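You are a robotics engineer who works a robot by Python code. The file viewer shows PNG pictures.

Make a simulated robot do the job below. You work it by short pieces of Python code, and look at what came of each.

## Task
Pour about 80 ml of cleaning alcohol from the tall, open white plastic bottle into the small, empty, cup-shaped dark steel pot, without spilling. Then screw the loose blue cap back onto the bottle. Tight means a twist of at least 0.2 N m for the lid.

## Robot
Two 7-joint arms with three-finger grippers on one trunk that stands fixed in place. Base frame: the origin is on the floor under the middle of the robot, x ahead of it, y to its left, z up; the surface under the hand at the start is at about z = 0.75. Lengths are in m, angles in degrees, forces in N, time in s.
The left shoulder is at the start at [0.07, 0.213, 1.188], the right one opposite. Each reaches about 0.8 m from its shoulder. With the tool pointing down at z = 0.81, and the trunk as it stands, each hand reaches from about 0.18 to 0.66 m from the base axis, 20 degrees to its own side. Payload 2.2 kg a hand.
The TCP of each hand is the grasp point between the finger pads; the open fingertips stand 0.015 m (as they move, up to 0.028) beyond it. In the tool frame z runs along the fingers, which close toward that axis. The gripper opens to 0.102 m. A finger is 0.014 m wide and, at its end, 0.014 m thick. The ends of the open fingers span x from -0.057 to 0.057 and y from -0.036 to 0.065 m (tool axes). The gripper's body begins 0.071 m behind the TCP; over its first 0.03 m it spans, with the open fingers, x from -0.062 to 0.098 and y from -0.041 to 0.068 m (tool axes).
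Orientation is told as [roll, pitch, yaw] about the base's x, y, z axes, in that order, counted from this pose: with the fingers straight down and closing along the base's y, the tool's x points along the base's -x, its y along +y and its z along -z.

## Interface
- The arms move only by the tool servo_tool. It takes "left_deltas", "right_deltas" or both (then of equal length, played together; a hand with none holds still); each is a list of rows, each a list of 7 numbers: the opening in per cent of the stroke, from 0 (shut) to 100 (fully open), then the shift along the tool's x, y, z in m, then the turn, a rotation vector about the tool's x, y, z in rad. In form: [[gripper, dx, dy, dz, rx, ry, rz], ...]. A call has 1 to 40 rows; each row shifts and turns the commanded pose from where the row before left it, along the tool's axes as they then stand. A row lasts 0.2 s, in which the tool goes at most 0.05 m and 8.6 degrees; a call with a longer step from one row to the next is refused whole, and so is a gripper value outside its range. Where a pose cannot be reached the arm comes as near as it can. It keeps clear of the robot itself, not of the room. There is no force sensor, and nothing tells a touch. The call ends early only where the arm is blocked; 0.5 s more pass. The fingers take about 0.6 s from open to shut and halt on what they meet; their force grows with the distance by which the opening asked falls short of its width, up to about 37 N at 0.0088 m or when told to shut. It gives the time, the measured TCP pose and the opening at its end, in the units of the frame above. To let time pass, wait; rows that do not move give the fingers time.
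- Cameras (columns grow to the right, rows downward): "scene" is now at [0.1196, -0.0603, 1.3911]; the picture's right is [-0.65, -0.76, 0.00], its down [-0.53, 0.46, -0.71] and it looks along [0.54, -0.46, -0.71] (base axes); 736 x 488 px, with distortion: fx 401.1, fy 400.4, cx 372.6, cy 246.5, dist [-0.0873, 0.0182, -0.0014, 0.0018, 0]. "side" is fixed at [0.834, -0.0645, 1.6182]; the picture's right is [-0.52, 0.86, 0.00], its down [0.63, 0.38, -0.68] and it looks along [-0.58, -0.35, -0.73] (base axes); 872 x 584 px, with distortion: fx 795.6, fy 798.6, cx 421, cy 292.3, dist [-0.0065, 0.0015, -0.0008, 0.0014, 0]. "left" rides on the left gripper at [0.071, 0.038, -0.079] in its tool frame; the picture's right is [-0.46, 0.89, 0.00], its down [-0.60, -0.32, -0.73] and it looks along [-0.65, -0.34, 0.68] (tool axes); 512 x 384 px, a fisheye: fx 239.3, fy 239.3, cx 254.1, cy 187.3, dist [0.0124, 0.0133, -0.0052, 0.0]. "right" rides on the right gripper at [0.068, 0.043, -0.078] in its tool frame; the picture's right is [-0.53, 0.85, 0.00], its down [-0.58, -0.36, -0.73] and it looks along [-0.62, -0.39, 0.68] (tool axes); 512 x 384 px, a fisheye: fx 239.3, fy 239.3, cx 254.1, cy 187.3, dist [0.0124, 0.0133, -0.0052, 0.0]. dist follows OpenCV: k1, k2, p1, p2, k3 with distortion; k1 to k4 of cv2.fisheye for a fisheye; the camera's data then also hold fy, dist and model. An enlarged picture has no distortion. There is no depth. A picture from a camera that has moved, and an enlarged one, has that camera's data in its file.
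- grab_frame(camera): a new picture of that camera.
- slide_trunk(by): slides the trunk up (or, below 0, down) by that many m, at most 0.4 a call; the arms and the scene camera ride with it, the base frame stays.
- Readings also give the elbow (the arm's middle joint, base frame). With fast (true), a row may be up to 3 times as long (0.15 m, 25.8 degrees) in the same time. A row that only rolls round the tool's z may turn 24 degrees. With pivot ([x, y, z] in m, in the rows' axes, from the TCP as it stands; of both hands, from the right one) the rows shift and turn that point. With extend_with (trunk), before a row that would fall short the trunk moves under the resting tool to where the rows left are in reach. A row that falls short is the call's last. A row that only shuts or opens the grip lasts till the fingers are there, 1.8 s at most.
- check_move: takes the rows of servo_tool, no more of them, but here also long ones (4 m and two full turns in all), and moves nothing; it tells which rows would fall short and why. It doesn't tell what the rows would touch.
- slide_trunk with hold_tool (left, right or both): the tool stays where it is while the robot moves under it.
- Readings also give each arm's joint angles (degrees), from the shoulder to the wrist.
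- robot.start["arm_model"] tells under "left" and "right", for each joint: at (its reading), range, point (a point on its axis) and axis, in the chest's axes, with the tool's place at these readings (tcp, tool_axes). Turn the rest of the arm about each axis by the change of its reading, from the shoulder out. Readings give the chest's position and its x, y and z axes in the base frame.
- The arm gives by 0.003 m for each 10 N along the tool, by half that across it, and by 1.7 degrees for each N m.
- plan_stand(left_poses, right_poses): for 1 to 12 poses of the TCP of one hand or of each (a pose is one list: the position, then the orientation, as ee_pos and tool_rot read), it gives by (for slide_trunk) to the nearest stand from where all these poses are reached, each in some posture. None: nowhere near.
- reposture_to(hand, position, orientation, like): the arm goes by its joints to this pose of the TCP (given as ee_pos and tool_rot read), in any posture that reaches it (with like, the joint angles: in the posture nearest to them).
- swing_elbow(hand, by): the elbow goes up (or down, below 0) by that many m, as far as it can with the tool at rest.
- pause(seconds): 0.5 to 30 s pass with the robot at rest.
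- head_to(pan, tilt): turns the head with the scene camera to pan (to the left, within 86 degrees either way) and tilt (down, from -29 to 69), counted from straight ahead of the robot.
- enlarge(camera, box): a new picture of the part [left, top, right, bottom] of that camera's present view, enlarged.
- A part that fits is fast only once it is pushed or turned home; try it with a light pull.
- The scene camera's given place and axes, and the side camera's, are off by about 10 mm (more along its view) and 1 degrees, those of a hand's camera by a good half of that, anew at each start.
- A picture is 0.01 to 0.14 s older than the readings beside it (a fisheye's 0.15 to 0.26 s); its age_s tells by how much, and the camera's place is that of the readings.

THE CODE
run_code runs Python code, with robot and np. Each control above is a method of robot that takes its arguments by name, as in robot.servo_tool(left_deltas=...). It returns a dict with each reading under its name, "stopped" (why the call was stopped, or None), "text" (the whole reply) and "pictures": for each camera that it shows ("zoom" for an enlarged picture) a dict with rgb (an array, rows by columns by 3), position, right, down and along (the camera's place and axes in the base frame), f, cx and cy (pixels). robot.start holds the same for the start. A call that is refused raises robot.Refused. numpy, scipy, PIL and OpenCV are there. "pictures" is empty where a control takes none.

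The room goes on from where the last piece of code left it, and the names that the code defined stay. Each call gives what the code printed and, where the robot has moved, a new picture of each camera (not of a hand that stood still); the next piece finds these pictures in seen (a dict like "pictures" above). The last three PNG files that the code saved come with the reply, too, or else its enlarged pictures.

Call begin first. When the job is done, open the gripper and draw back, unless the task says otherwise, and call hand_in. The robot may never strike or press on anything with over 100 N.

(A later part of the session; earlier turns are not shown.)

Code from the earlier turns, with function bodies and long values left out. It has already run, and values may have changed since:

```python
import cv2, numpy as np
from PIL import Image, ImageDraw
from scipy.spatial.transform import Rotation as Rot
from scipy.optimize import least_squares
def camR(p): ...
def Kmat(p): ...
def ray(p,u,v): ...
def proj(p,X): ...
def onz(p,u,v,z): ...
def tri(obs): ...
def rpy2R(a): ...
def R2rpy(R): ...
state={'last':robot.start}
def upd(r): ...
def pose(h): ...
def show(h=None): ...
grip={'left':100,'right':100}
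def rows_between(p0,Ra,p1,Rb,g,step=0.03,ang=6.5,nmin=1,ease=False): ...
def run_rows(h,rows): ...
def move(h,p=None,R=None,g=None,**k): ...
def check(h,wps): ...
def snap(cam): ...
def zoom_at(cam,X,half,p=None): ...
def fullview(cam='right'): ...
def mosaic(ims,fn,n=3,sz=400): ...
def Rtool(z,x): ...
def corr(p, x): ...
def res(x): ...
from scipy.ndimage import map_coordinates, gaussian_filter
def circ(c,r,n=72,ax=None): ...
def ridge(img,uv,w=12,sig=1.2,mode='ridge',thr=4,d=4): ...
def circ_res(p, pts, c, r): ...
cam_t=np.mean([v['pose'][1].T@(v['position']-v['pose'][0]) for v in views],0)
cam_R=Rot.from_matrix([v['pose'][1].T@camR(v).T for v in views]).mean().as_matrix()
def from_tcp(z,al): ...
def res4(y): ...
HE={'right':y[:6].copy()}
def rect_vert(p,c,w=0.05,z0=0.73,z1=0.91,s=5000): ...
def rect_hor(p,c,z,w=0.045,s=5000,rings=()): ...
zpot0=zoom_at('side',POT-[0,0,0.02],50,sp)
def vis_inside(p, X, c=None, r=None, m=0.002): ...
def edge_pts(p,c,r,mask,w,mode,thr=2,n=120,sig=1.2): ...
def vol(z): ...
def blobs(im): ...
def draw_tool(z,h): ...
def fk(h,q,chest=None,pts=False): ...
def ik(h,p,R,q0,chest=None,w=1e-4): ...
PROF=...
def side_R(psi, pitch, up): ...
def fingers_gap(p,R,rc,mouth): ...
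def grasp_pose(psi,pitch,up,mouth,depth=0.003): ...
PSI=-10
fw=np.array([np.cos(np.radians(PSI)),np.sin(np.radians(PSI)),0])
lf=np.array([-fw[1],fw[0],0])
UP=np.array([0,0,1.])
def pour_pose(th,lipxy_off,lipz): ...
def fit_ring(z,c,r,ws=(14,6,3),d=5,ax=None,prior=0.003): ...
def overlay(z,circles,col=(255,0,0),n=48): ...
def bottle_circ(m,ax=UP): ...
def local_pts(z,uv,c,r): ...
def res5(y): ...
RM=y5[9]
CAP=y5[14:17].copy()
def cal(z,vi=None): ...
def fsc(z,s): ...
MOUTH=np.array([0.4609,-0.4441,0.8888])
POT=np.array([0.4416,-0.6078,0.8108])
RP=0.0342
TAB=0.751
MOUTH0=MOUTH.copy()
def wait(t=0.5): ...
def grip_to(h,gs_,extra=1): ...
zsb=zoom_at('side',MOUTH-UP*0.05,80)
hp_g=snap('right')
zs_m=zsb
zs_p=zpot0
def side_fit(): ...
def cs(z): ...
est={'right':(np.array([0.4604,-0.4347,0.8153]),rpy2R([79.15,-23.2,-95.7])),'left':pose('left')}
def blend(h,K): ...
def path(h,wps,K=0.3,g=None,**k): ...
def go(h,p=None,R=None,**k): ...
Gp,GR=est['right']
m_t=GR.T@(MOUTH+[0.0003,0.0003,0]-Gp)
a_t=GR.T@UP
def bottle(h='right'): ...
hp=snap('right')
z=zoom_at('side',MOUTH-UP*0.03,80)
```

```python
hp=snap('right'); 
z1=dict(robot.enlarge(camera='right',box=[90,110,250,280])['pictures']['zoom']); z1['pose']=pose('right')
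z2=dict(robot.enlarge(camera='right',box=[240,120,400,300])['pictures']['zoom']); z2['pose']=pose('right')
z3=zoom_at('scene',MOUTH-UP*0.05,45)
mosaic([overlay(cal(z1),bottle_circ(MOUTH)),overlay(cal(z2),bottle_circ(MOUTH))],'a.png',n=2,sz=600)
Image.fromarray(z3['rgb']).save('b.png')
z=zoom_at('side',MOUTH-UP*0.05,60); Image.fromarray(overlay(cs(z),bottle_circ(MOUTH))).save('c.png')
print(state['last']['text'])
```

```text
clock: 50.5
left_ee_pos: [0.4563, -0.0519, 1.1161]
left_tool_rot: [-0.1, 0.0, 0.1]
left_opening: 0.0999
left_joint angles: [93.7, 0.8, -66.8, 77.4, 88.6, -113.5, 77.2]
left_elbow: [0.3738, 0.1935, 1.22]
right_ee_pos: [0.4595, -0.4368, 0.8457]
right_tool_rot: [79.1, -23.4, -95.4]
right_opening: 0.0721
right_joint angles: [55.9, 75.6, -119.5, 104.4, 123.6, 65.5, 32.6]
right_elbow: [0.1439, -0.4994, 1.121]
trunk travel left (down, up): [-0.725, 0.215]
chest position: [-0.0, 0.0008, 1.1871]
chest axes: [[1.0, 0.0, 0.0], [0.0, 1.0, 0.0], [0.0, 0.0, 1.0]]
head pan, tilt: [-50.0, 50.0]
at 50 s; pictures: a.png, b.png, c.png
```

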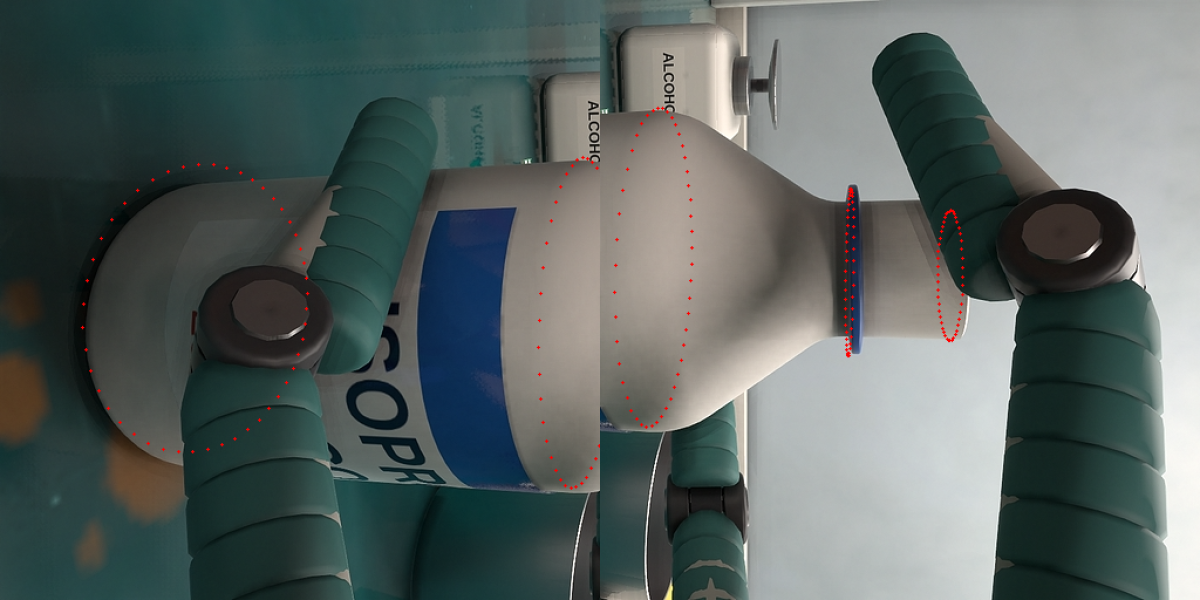

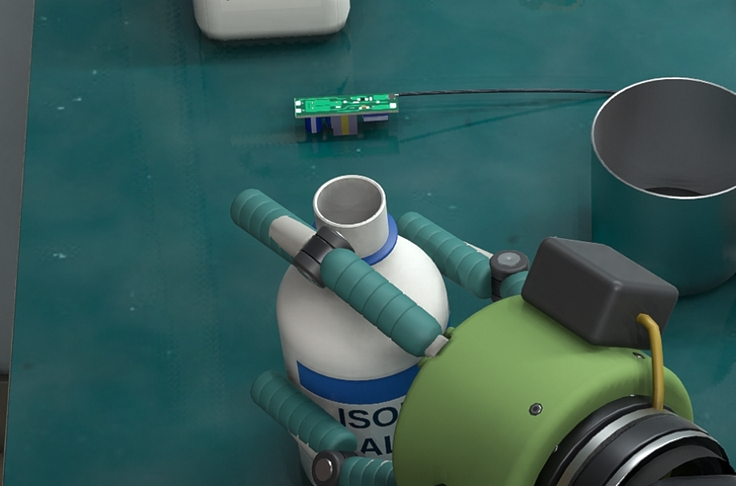

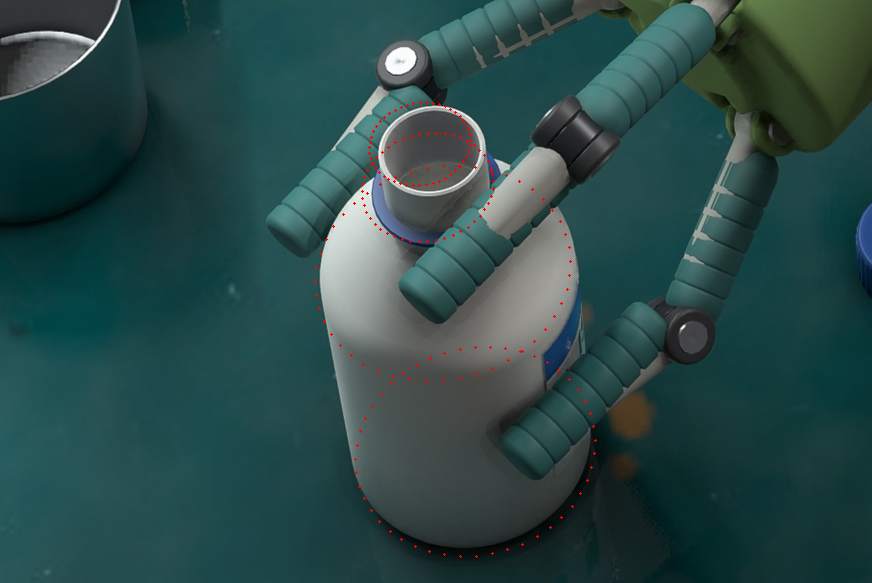

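```python
for g in (83,79.5,76,72.5,68,60,40,28,20,0,68,100):
    grip_to('left',[g]); print(g,state['last']['left_opening'],state['last']['right_opening'],state['last']['clock'])
```

```text
83 0.0828 0.0721 51.2
79.5 0.0786 0.0721 51.8
76 0.0756 0.0721 52.4
72.5 0.072 0.0721 53.2
68 0.067 0.0721 54.0
60 0.0587 0.0721 54.8
40 0.0388 0.0721 55.6
28 0.0267 0.0721 56.4
20 0.0182 0.0721 57.2
0 0.0 0.0721 58.0
68 0.0673 0.0721 59.0
100 0.1 0.0721 60.0
at 60 s; pictures: scene, side
```

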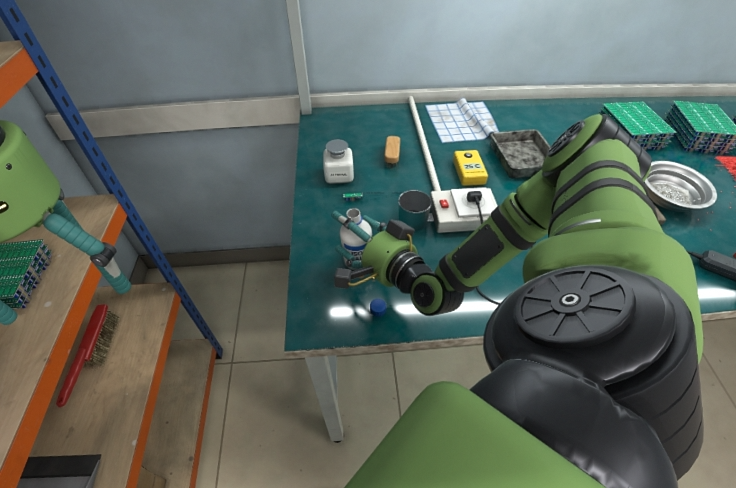

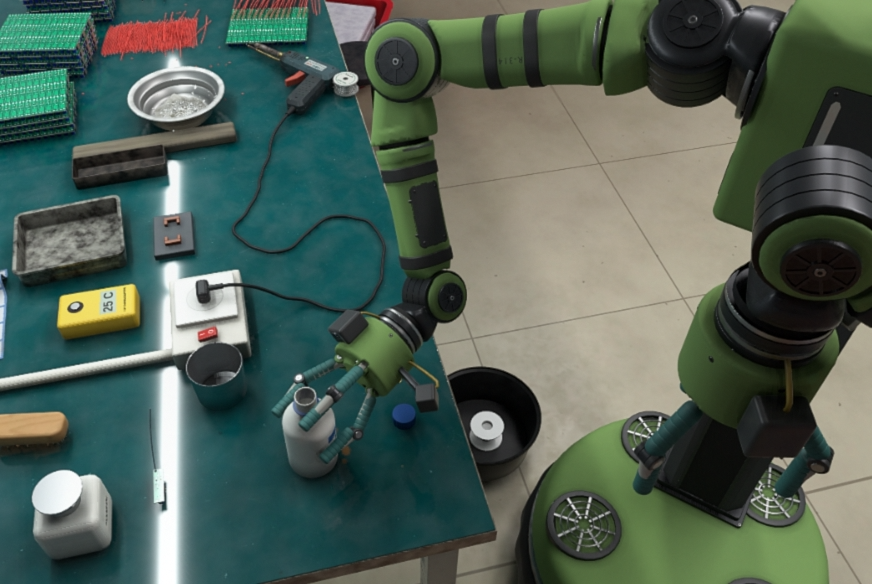

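```python
def sidez(X=None,half=60): return cs(zoom_at('side',MOUTH-UP*0.05 if X is None else X,half))
za=sidez(); ha=dict(robot.enlarge(camera='right',box=[240,120,400,300])['pictures']['zoom'])
p,R=est['right']; go('right',p+UP*0.004,step=0.002,K=0); wait(); show('right')
zb_=sidez(); hb=dict(robot.enlarge(camera='right',box=[240,120,400,300])['pictures']['zoom'])
def anag(a,b): 
    A=a['rgb'].mean(2);B=b['rgb'].mean(2); return np.dstack([A,B,B]).astype(np.uint8)
Image.fromarray(anag(za,zb_)).save('a.png'); Image.fromarray(anag(ha,hb)).save('b.png')
```

```text
right [0.4598, -0.4347, 0.8474] [79.1, -23.4, -95.4] open 0.0721 q [56.2, 76.2, -119.3, 105.0, 123.7, 65.1, 32.2] elb [0.1439, -0.4958, 1.1218]
t 61.5 chest [0.0001, 0.0007, 1.1872]
at 62 s; pictures: scene, right, side, a.png, b.png
```

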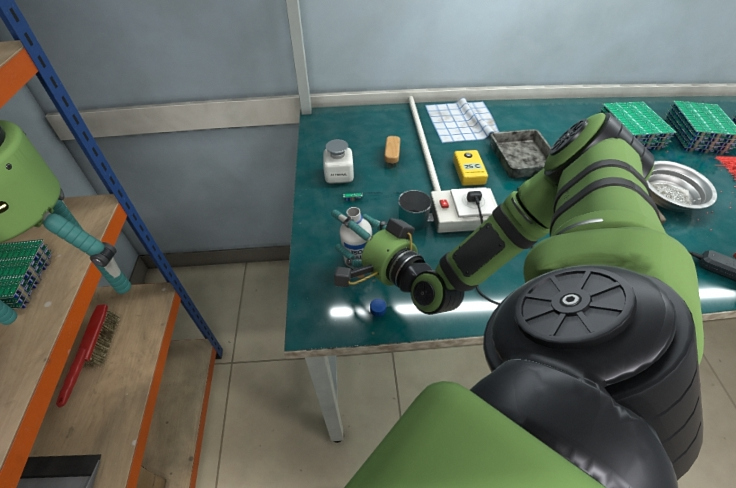

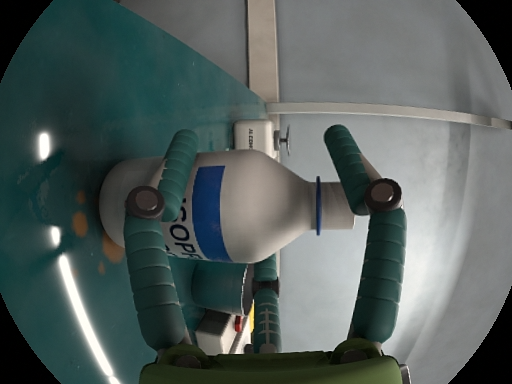

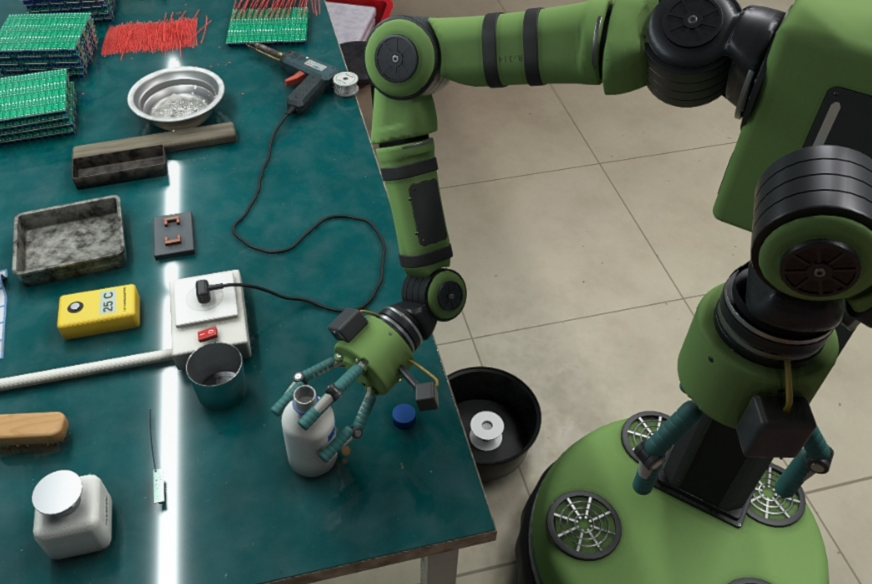

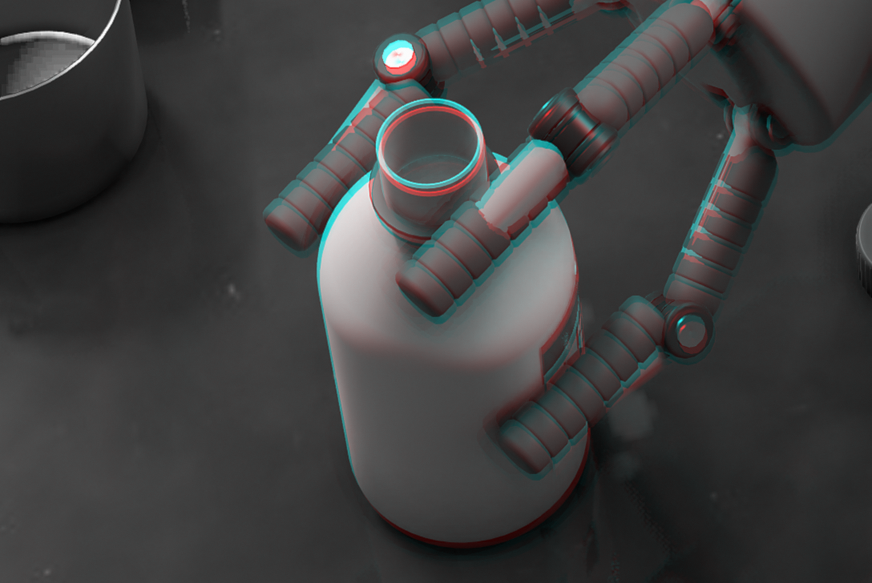

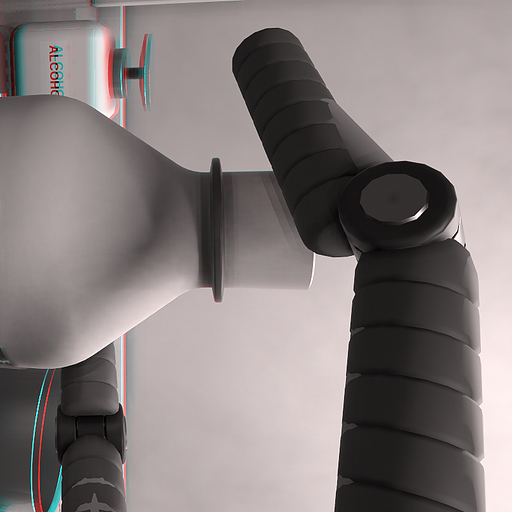

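```python
def hz(box,h='right'):
    z=dict(robot.enlarge(camera=h,box=box)['pictures']['zoom']); z['pose']=pose(h); return z
def cal_est(z,h='right'):
    q=dict(z); p,R=est[h]; q['position']=p+R@cam_t; q['right'],q['down'],q['along']=(R@cam_R).T; return corr(q,HE[h])
def ray_axis_dist(z,uv,m,a):
    out=[]
    for u,v in uv:
        o,d=ray(z,u,v); n=np.cross(d,a); n/=np.linalg.norm(n); out.append(abs((o-m)@n))
    return np.array(out)
def edge_refine(z,pts,dirv,w=5):
    g=gaussian_filter(z['rgb'].astype(float),(1,1,0)); out=[]; dirv=np.array(dirv,float); s=np.arange(-w,w+.01,.2)
    for a in np.array(pts,float):
        S=lambda o:np.array([map_coordinates(g[...,c],[(a+np.outer(s+o,dirv))[:,1],(a+np.outer(s+o,dirv))[:,0]],order=1) for c in range(3)])
        out.append(a+dirv*s[np.linalg.norm(S(.8)-S(-.8),axis=0).argmax()])
    return np.array(out)
hA=hz([90,110,250,280]); hB=hz([240,120,400,300]); A=cal_est(hA); Bq=cal_est(hB)
Image.fromarray(np.hstack([hA['rgb'],hB['rgb']])).save('a.png')
neck=edge_refine(Bq,[(235,172),(260,172),(235,288),(300,289)],(0,1))
body=edge_refine(A,[(200,154),(260,152),(400,143),(470,139),(300,411),(400,418),(480,420)],(0,1),w=6)
print(neck,body)
o,d=ray(zb_,431,143); c=o+d*((MOUTH-o)@d); c,pm,m=fit_ring(zb_,c,RM,ws=(8,4,3),d=4); uvm=proj(zb_,c)[0]; print(uvm,m)
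sb=edge_refine(zb_,[(325,330),(345,430),(574,245)],(1,0),w=7); print(sb)
def bres(x):
    m=x[:3]; a=np.array([x[3],x[4],1]); a/=np.linalg.norm(a)
    top=proj(Bq,circ(m,0.012,200,a))[:,0].max()
    return np.r_[(ray_axis_dist(Bq,neck,m,a)-0.012)*2000,(ray_axis_dist(A,body,m,a)-0.03)*1000,(proj(zb_,m)[0]-uvm)/4,(ray_axis_dist(zb_,sb[:2],m,a)-0.03)*1000]
sB=least_squares(bres,np.r_[MOUTH,0,0],x_scale=.001); print(sB.x,np.degrees(sB.x[3:]),sB.fun.round(2))
p,R=est['right']; mm=R.T@(sB.x[:3]-p); aa=R.T@np.r_[sB.x[3:],1]; print('in tool',mm,aa)
# finger F1 radius from its silhouette
f1=edge_refine(Bq,[(250,105),(275,165),(313,73),(322,90)],(0.92,-0.38),w=6); print(f1)
def fres(x): return (ray_axis_dist(Bq,f1,p+R@[0,x[0],0],R[:,2])-x[1])*1000
sF=least_squares(fres,[0.044,0.007],x_scale=.001); print('finger',sF.x,sF.fun)
for ang,rr in ((90,0.012),(210,0.03),(330,0.03)):
    c=sF.x[0]*np.array([np.cos(np.radians(ang)),np.sin(np.radians(ang)),0]); n=np.cross([0,0,1],aa); n/=np.linalg.norm(n)
    t=np.linalg.lstsq(np.c_[aa,[0,0,-1]],c-mm,rcond=None)[0]
    print(ang,'gap',abs((c-mm)@n)-rr-sF.x[1],'depth',-t[0],'pad z',t[1])
```

```text
[[235.  171.2]
 [260.  170.8]
 [235.  286.8]
 [300.  289.2]] [[200.  154.2]
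 [260.  150.2]
 [400.  141.8]
 [470.  137.8]
 [300.  405. ]
 [400.  416.8]
 [480.  419.8]]
[428.7928 142.3228] 0.5051647938096591
[[324.8 330. ]
 [343.2 430. ]
 [572.2 245. ]]
[ 0.4602 -0.4419  0.89    0.0102  0.0457] [0.582  2.6179] [-0.01 -0.07 -0.22  0.02 -0.04  0.06  0.06  0.02 -0.41  0.62  0.13 -0.
  0.    0.06 -0.  ]
in tool [-0.0221  0.0342 -0.0058] [-0.3522  0.9213 -0.1711]
[[246.688 106.368]
 [271.32  166.52 ]
 [317.232  71.252]
 [326.784  88.024]]
finger [0.0442 0.0068] [ 0.1435 -0.1435 -0.0191  0.0191]
90 gap 0.005366624172898134 depth -0.0014801667408932534 pad z -0.006076790023816759
210 gap -0.0015511950145440032 depth 0.04748450975078254 pad z 0.0023006058871734053
330 gap -0.0005441695345805228 depth 0.07522064709392026 pad z 0.007045998284579836
at 62 s; pictures: a.png
```

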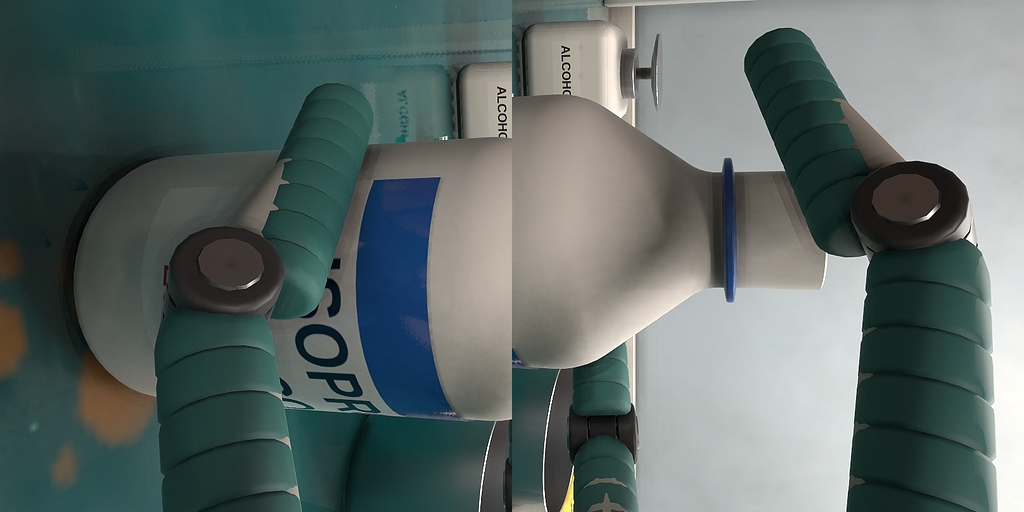

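```python
m_t=mm.copy(); a_t=aa/np.linalg.norm(aa)
def upright_pose(mouth,h='right'):
    p,R=est[h]; a=R@a_t; ax=np.cross(a,UP); Rn=Rot.from_rotvec(ax/np.linalg.norm(ax)*np.arcsin(np.linalg.norm(ax))).as_matrix()@R
    return np.array(mouth)-Rn@m_t,Rn
go('right',*upright_pose(MOUTH0+[0,0,0.004]),step=0.002,ang=1,K=0)
go('right',*upright_pose(MOUTH0+[0,0,-0.0003]),step=0.001,K=0); wait(); show('right')
grip_to('right',[73,77,81,86,92]); wait(1); show('right')
def side_mouth(guess,zfix=None):
    z=sidez(np.array(guess)-UP*0.02,50); best=None
    c,pm,m=fit_ring(z,guess,RM,ws=(22,10,4,3),d=5,prior=0.02)
    X=onz(z,*proj(z,c)[0],guess[2] if zfix is None else zfix); return X,z,len(pm),m
X,z,n,m=side_mouth(MOUTH0); print(X,n,m)
Image.fromarray(overlay(z,bottle_circ(X))).save('a.png')
def neck_grasp(psi,pitch,mouth,dneck=0.009,depth=0.003,single=210):
    f=np.array([np.cos(np.radians(psi)),np.sin(np.radians(psi)),0]); l=np.array([-f[1],f[0],0])
    P=lambda y:np.array([mouth[0],mouth[1],mouth[2]-y[0]])+l*y[1]-f*depth
    def F(y):
        g=fingers_gap(P(y),side_R(psi,pitch,y[3]),y[2],mouth); return np.r_[g[:,0],mouth[2]-g[0,2]-dneck]*1000
    s=least_squares(F,[0.052,0.0064,0.0446,106.5],x_scale=[.001,.001,.001,1]); R=side_R(psi,pitch,s.x[3])
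    return P(s.x),R,s.x,fingers_gap(P(s.x),R,s.x[2],mouth)
print(neck_grasp(PSI,10,X))
```

```text
right [0.4612, -0.4362, 0.8461] [79.2, -20.9, -95.4] open 0.0721 q [55.6, 76.0, -118.8, 104.2, 123.1, 64.6, 35.4] elb [0.1436, -0.5019, 1.1208]
t 64.4 chest [0.0002, 0.0006, 1.1872]
right [0.4614, -0.4363, 0.8464] [79.3, -20.9, -95.5] open 0.0921 q [55.6, 76.0, -118.8, 104.2, 123.1, 64.6, 35.4] elb [0.1436, -0.5019, 1.1208]
t 67.1 chest [-0.0, 0.0008, 1.1872]
[ 0.4615 -0.4448  0.8888] 72 0.24673965526769087
(array([ 0.4597, -0.438 ,  0.8369]), array([[ 0.1179,  0.2133,  0.9698],
       [ 0.9528,  0.251 , -0.171 ],
       [-0.2799,  0.9442, -0.1736]]), array([  0.0519,   0.0063,   0.0446, 106.5099]), array([[ 0.    , -0.0049,  0.8798],
       [ 0.    ,  0.0047,  0.8258],
       [ 0.    ,  0.009 ,  0.8035]]))
at 67 s; pictures: scene, right, side, a.png
```

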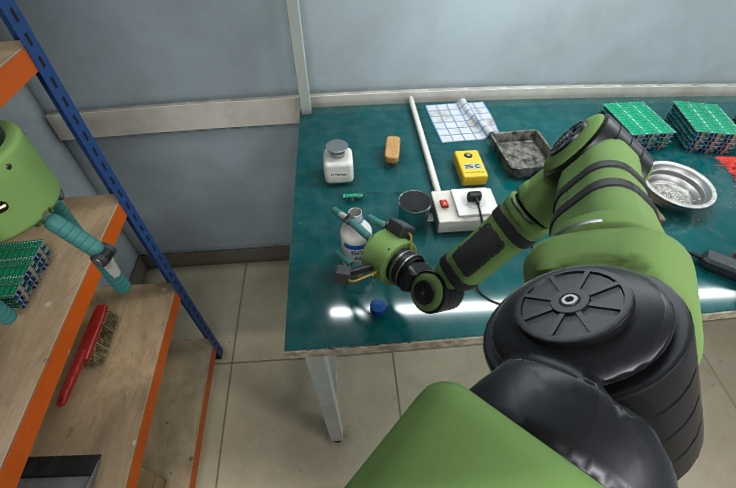

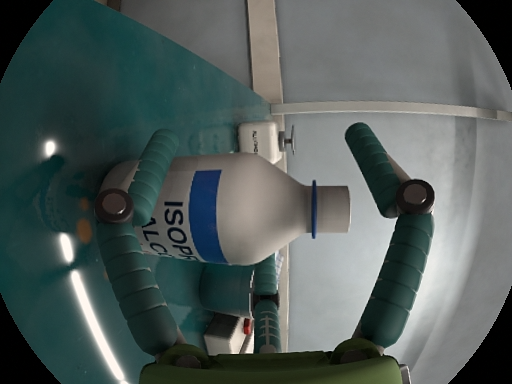

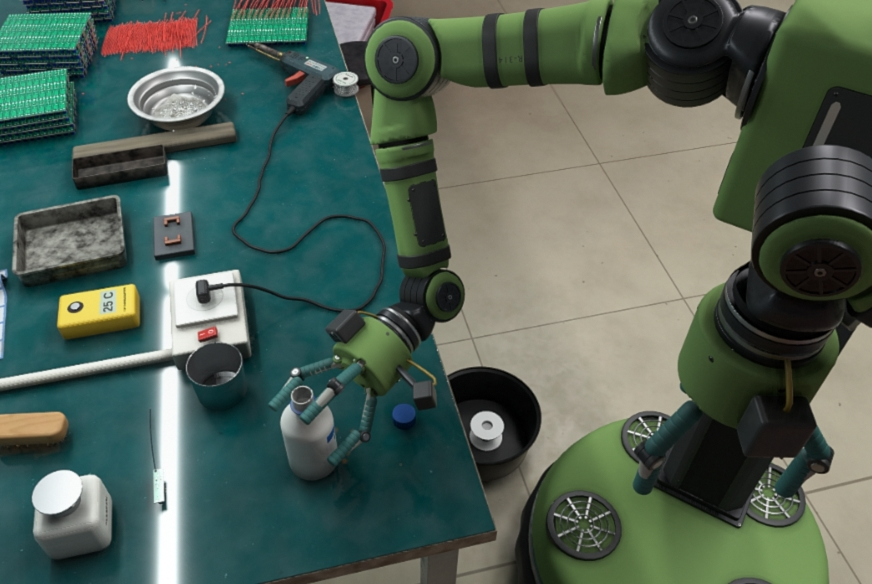

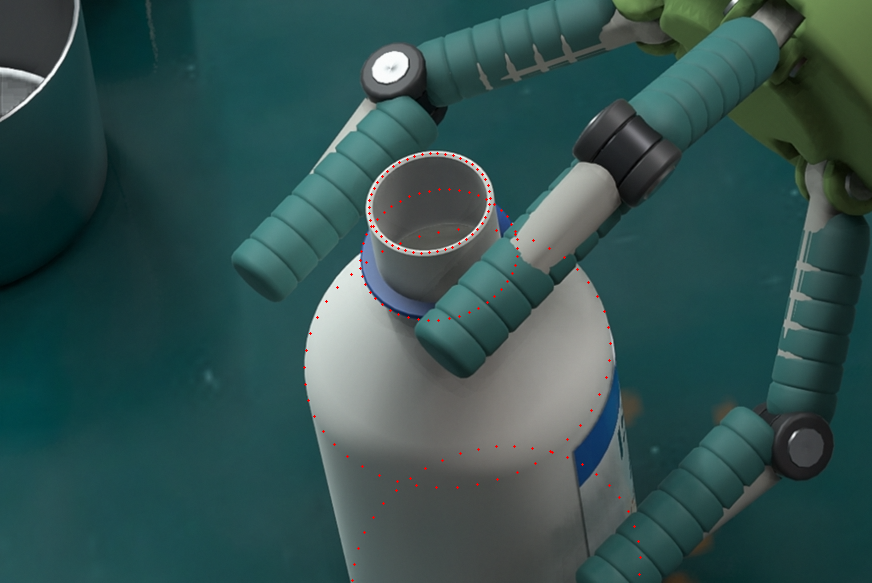

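```python
print(est['right'][0],R2rpy(est['right'][1])); blend('right',0.3)
MOUTH=X.copy()
Gp,GR,gs,gg=neck_grasp(PSI,10,MOUTH); print(Gp,R2rpy(GR))
go('right',Gp,GR,step=0.003,ang=1.5); wait(); show('right'); print(est['right'][0])
za=sidez(MOUTH-UP*0.04)
grip_to('right',[87,82,78]); print(state['last']['right_opening'])
for gl in ([74.5],[71],[66],[60]):
    grip_to('right',gl); print(gl,state['last']['right_opening'],state['last']['clock'])
wait(); show('right')
zb_=sidez(MOUTH-UP*0.04); Image.fromarray(anag(za,zb_)).save('a.png'); hB=hz([240,120,400,300]); hA=hz([90,110,250,280]); Image.fromarray(np.hstack([hA['rgb'],hB['rgb']])).save('b.png')
```

```text
[ 0.4612 -0.4356  0.8482] [ 79.4801 -20.5993 -95.7389]
[ 0.4597 -0.438   0.8369] [ 79.5792 -16.252  -97.0536]
right [0.4603, -0.4383, 0.8362] [79.7, -16.3, -97.2] open 0.0921 q [53.7, 74.3, -118.2, 102.1, 123.4, 66.0, 41.0] elb [0.1456, -0.4969, 1.1152]
t 69.0 chest [-0.0, 0.0008, 1.1872]
[ 0.4598 -0.4381  0.8366]
0.0769
[74.5] 0.0741 71.0
[71] 0.0699 71.6
[66] 0.0689 73.8
[60] 0.0689 75.6
right [0.4601, -0.4385, 0.8362] [79.6, -16.6, -97.2] open 0.0689 q [53.7, 74.3, -118.2, 102.1, 123.5, 66.0, 40.7] elb [0.1469, -0.496, 1.1136]
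t 76.1 chest [-0.0, 0.0008, 1.1872]
at 76 s; pictures: scene, right, side, a.png, b.png
```

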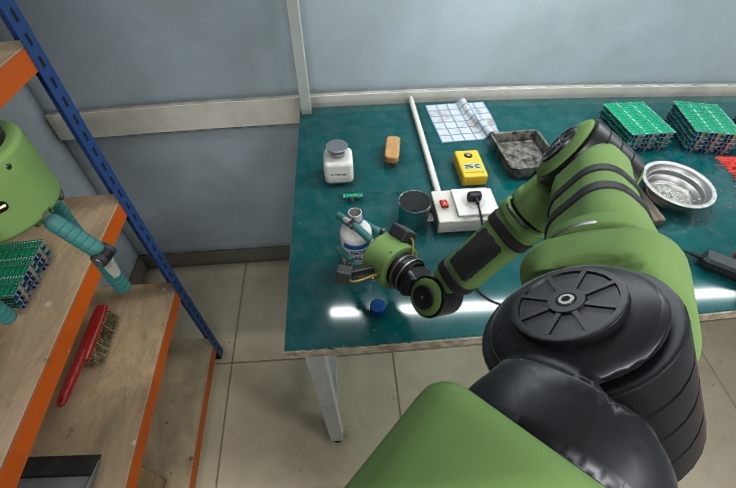

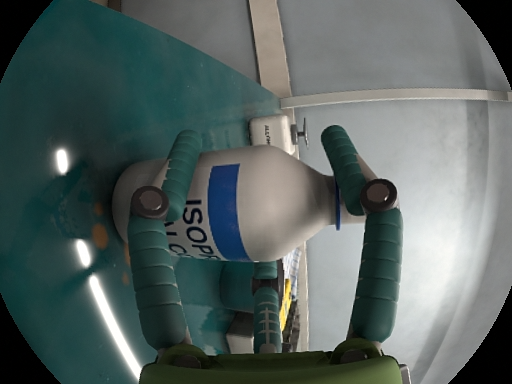

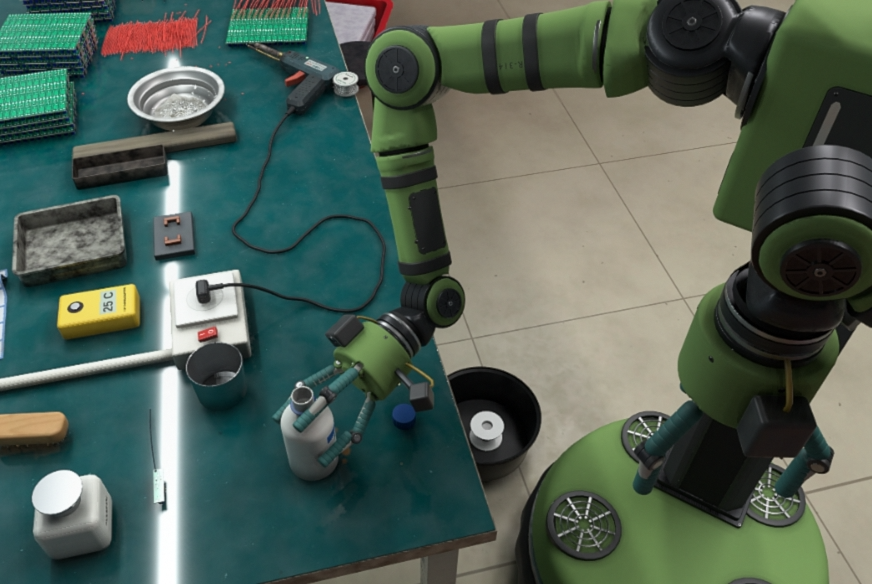

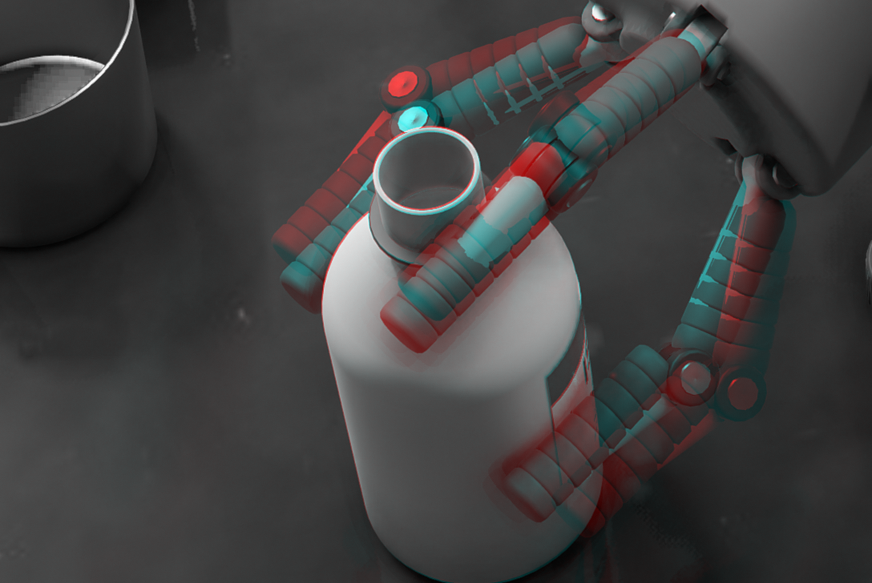

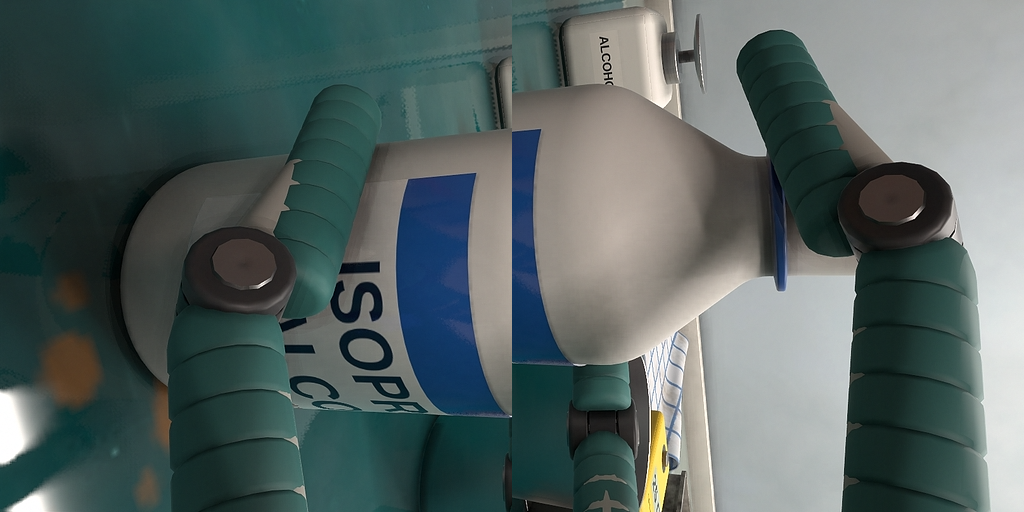

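```python
Gp,GR=est['right']; m_t=GR.T@(MOUTH-Gp); a_t=GR.T@UP
ref=hz([170,120,400,300])
def slip(ref,show_=None):
    z=hz([170,120,400,300]); a=cv2.cvtColor(ref['rgb'],cv2.COLOR_RGB2GRAY); b=cv2.cvtColor(z['rgb'],cv2.COLOR_RGB2GRAY)
    x0,y0,x1,y1=SL; T=a[y0:y1,x0:x1]; r=cv2.matchTemplate(b,T,cv2.TM_CCOEFF_NORMED); _,mx,_,loc=cv2.minMaxLoc(r)
    if show_: Image.fromarray(anag(ref,z)).save(show_)
    return loc[0]-x0,loc[1]-y0,round(mx,2)
print(ref['rgb'].shape); SL=(60,130,200,290)
go('right',Gp+UP*0.006,step=0.002,K=0); wait(); s=slip(ref,'a.png'); print(s,state['last']['right_opening'])
if abs(s[0])<4:
    go('right',Gp+UP*0.036,step=0.005); wait(1); print(slip(ref,'a.png'),state['last']['right_opening'])
show('right')
z=sidez(bottle()[0]-UP*0.05,70); Image.fromarray(overlay(z,bottle_circ(*bottle()))).save('b.png')
```

```text
(512, 512, 3)
(0, 0, 1.0) 0.0689
(0, 0, 1.0) 0.0689
right [0.46, -0.437, 0.8722] [79.4, -16.5, -97.2] open 0.0689 q [56.6, 80.4, -116.0, 109.5, 124.9, 62.4, 35.8] elb [0.125, -0.5024, 1.1336]
t 80.7 chest [0.0002, 0.0006, 1.1872]
at 81 s; pictures: scene, right, side, a.png, b.png
```

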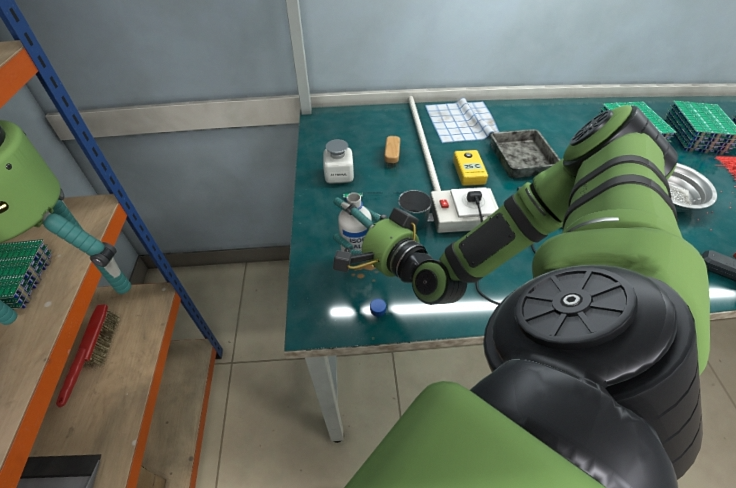

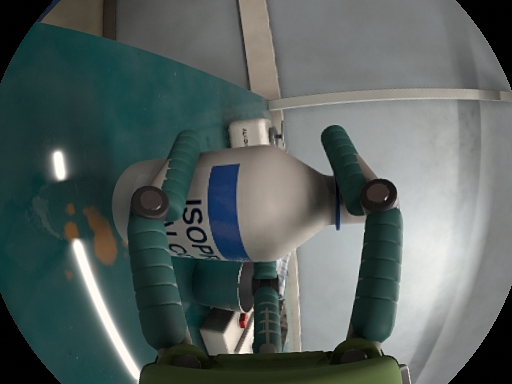

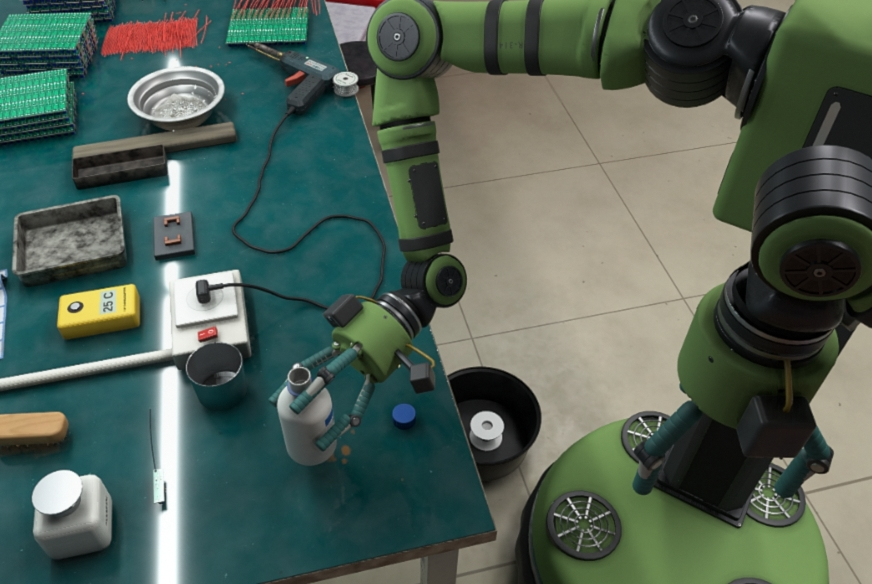

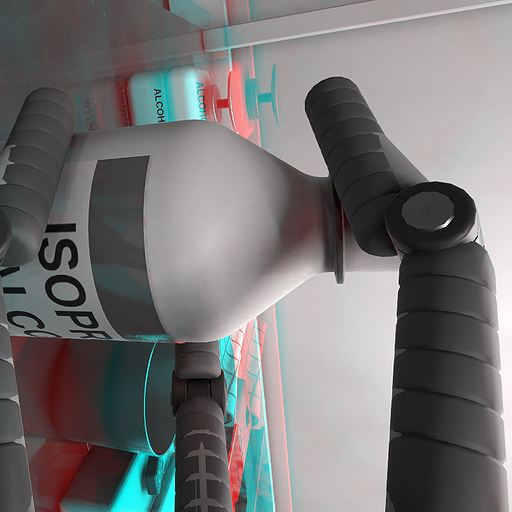

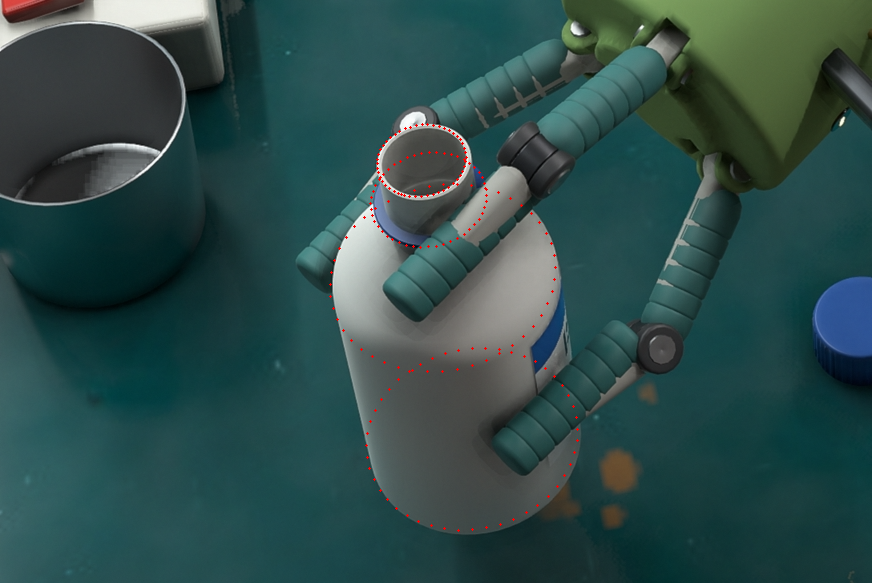

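```python
dd=np.arange(0.00025,0.134,0.0005); ri=np.interp(dd,*PROF.T)-0.0012
def retained(th):
    t=np.radians(th); h=ri[0]-dd*np.cos(t)/np.sin(t)   # liquid where lateral (down) coordinate > h
    c=np.clip(h/ri,-1,1); return 1e6*(ri**2*(np.arccos(c)-c*np.sqrt(1-c*c))).sum()*0.0005
print('V0',1e6*np.pi*(ri[dd>0.081]**2).sum()*0.0005)
print([(t,round(retained(t))) for t in (40,50,60,65,70,74,76,78,80,82,84,86,88,90,92,94,96,98,100)])
FLOOR=POT[2]-0.056
def pour_pose(th,off,lipz):
    Rt=Rot.from_rotvec(fw*np.radians(th)).as_matrix(); R=Rt@GR
    lip=np.array([POT[0],POT[1],lipz])+lf*off
    return lip-Rt@(-lf*0.011)-R@m_t,R
def hand_pts(rc=0.043):
    P=[]
    for a in (90,210,330):
        e=np.array([np.cos(np.radians(a)),np.sin(np.radians(a)),0])
        for zt in np.linspace(-0.02,0.02,6): P.append(np.r_[e*rc+[0,0,zt],0.007])
        for s in np.linspace(0,1,6): P.append(np.r_[e*((rc+0.007)*(1-s)+0.03*s)+[0,0,-0.022-0.05*s],0.010])
    for zt in np.linspace(-0.10,-0.17,5): P.append([0,0,zt,0.043])
    P.append([0,0,-0.2135,0.055]); P.append([0.072,0.045,-0.085,0.026]); P.append([-0.052,0.03,-0.11,0.025]); P.append([-0.052,0.03,-0.13,0.025])
    return np.array(P)
HP=hand_pts()
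def clear(p,R):
    m=p+R@m_t; a=R@a_t; B=np.vstack([circ(m-a*d,r,24,a) for d,r in [(d,np.interp(d,*PROF.T)) for d in np.linspace(0,0.137,40)]+[(0.017,0.015)]])
    X=np.vstack([B,p+HP[:,:3]@R.T]); rad=np.r_[np.zeros(len(B)),HP[:,3]]
    rr=np.hypot(*(X[:,:2]-POT[:2]).T); dp=np.hypot(np.maximum(rr-0.035,0),np.maximum(X[:,2]-POT[2],0))-rad
    u=(X[:,:2]-[0.378,-0.61])@np.array([[1,-1],[-1,-1]]).T/2**.5
    db=np.sqrt(np.maximum(-u[:,0],0)**2+np.maximum(-u[:,1],0)**2+np.maximum(X[:,2]-0.79,0)**2)-rad
    return dp.min(),(X[:,2]-rad).min()-TAB,db.min()
LT=np.array([(0,0.075,0.925),(20,0.045,0.905),(40,0.018,0.882),(55,0.009,0.860),(65,0.007,0.846),(75,0.006,0.837),(85,0.006,0.831),(100,0.006,0.828)])
def PP(th): return pour_pose(th,np.interp(th,LT[:,0],LT[:,1]),np.interp(th,LT[:,0],LT[:,2]))
for th in (0,10,20,30,40,50,55,60,65,70,75,80,85,90,95,100): print(th,PP(th)[0],np.round(clear(*PP(th)),4))
def check2(h,wps):
    p0,Ra=est[h]; rows=[]
    for p,R in wps: rows+=rows_between(p0,Ra,np.array(p,float),R,grip[h],step=10,ang=400); p0,Ra=np.array(p,float),R
    print(robot.check_move(**{h+'_deltas':rows})['text'])
check2('right',[PP(t) for t in (0,20,40,60,75,85,95,100)])
```

```text
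V0 138.03270334245275
[(40, 265), (50, 263), (60, 252), (65, 241), (70, 223), (74, 200), (76, 185), (78, 169), (80, 152), (82, 134), (84, 117), (86, 100), (88, 83), (90, 67), (92, 52), (94, 38), (96, 25), (98, 15), (100, 9)]
0 [ 0.4548 -0.5165  0.8728] [0.0212 0.037  0.0874]
10 [ 0.4538 -0.5226  0.8666] [0.0239 0.0263 0.0779]
20 [ 0.4526 -0.5295  0.8619] [0.0189 0.0198 0.0675]
30 [ 0.4514 -0.5359  0.8569] [0.0073 0.0159 0.0589]
40 [ 0.4501 -0.5436  0.8531] [-0.0014  0.0159  0.0517]
50 [ 0.4498 -0.5452  0.847 ] [0.0011 0.0161 0.0491]
55 [ 0.4495 -0.5466  0.8442] [0.003  0.0172 0.0405]
60 [ 0.4496 -0.5465  0.8419] [0.0054 0.0191 0.0333]
65 [ 0.4495 -0.5467  0.8396] [0.0045 0.0218 0.0267]
70 [ 0.4495 -0.5468  0.8399] [0.0057 0.0275 0.0228]
75 [ 0.4494 -0.5474  0.8402] [0.0056 0.0302 0.0196]
80 [ 0.4493 -0.5479  0.8419] [0.0072 0.0317 0.0181]
85 [ 0.4492 -0.5487  0.8436] [0.008  0.0319 0.0171]
90 [ 0.4489 -0.55    0.8472] [0.0102 0.03   0.0175]
95 [ 0.4486 -0.5517  0.8507] [0.0123 0.0279 0.018 ]
100 [ 0.4483 -0.5538  0.854 ] [0.0145 0.0261 0.0187]
every row is in reach
at 81 s; pictures: scene, side
```

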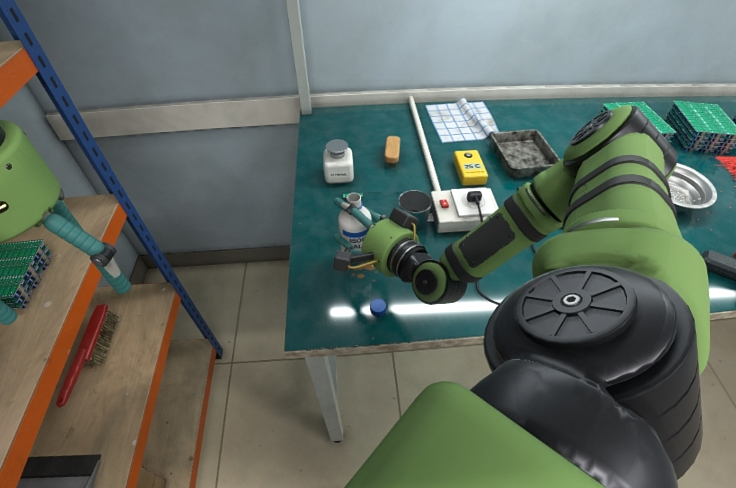

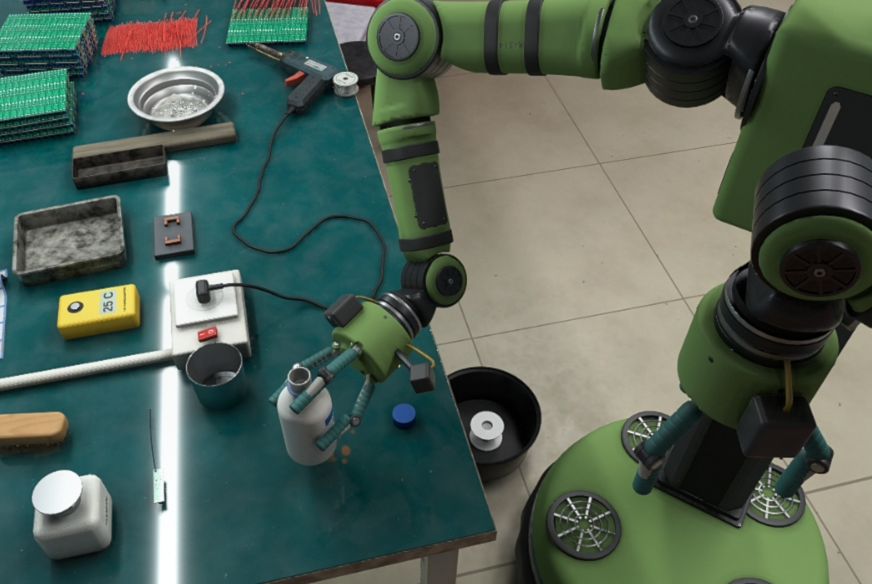

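```python
LT=np.array([(0,0.085,0.93),(20,0.06,0.915),(40,0.032,0.895),(55,0.014,0.872),(65,0.009,0.855),(75,0.006,0.842),(85,0.006,0.833),(100,0.006,0.829)])
print([(th,round(clear(*PP(th))[0],4)) for th in range(0,101,5)])
go('right',*PP(0),step=0.012,ease=True)
cur={'th':0}
def tilt_to(th,dstep=2.5,K=0.3):
    n=max(1,int(np.ceil(abs(th-cur['th'])/dstep-1e-6))); r=path('right',[PP(t) for t in np.linspace(cur['th'],th,n+1)[1:]],step=0.04,ang=8,K=K); cur['th']=th; return r
tilt_to(55); wait(1); show('right')
def pourpics():
    m,a=bottle()
    zs_=cs(zoom_at('side',POT+[0,0.012,0],55)); zh=zoom_at('right',POT+[0,0.01,0.01],80); zc_=zoom_at('scene',POT+[0,0.01,0],32)
    return zs_,cal_est(zh),zc_
a_,b_,c_=pourpics()
Image.fromarray(overlay(a_,bottle_circ(*bottle())[:2]+[(POT,RP)])).save('a.png'); Image.fromarray(overlay(b_,bottle_circ(*bottle())[:2]+[(POT,RP)])).save('b.png'); Image.fromarray(c_['rgb']).save('c.png')
print(slip(ref))
```

```text
[(0, np.float64(0.0312)), (5, np.float64(0.0349)), (10, np.float64(0.0376)), (15, np.float64(0.0379)), (20, np.float64(0.0335)), (25, np.float64(0.0283)), (30, np.float64(0.0237)), (35, np.float64(0.0196)), (40, np.float64(0.0159)), (45, np.float64(0.0118)), (50, np.float64(0.0089)), (55, np.float64(0.0073)), (60, np.float64(0.0095)), (65, np.float64(0.0116)), (70, np.float64(0.0108)), (75, np.float64(0.009)), (80, np.float64(0.0093)), (85, np.float64(0.0096)), (90, np.float64(0.0116)), (95, np.float64(0.0135)), (100, np.float64(0.0153))]
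right [0.4494, -0.5431, 0.8556] [82.7, 38.5, -96.1] open 0.0689 q [52.9, 79.9, -119.5, 80.7, 96.3, 60.5, 128.7] elb [0.1231, -0.5084, 1.1325]
t 89.0 chest [0.0007, -0.0008, 1.1894]
(0, 0, 0.95)
at 89 s; pictures: scene, right, side, a.png, b.png, c.png
```

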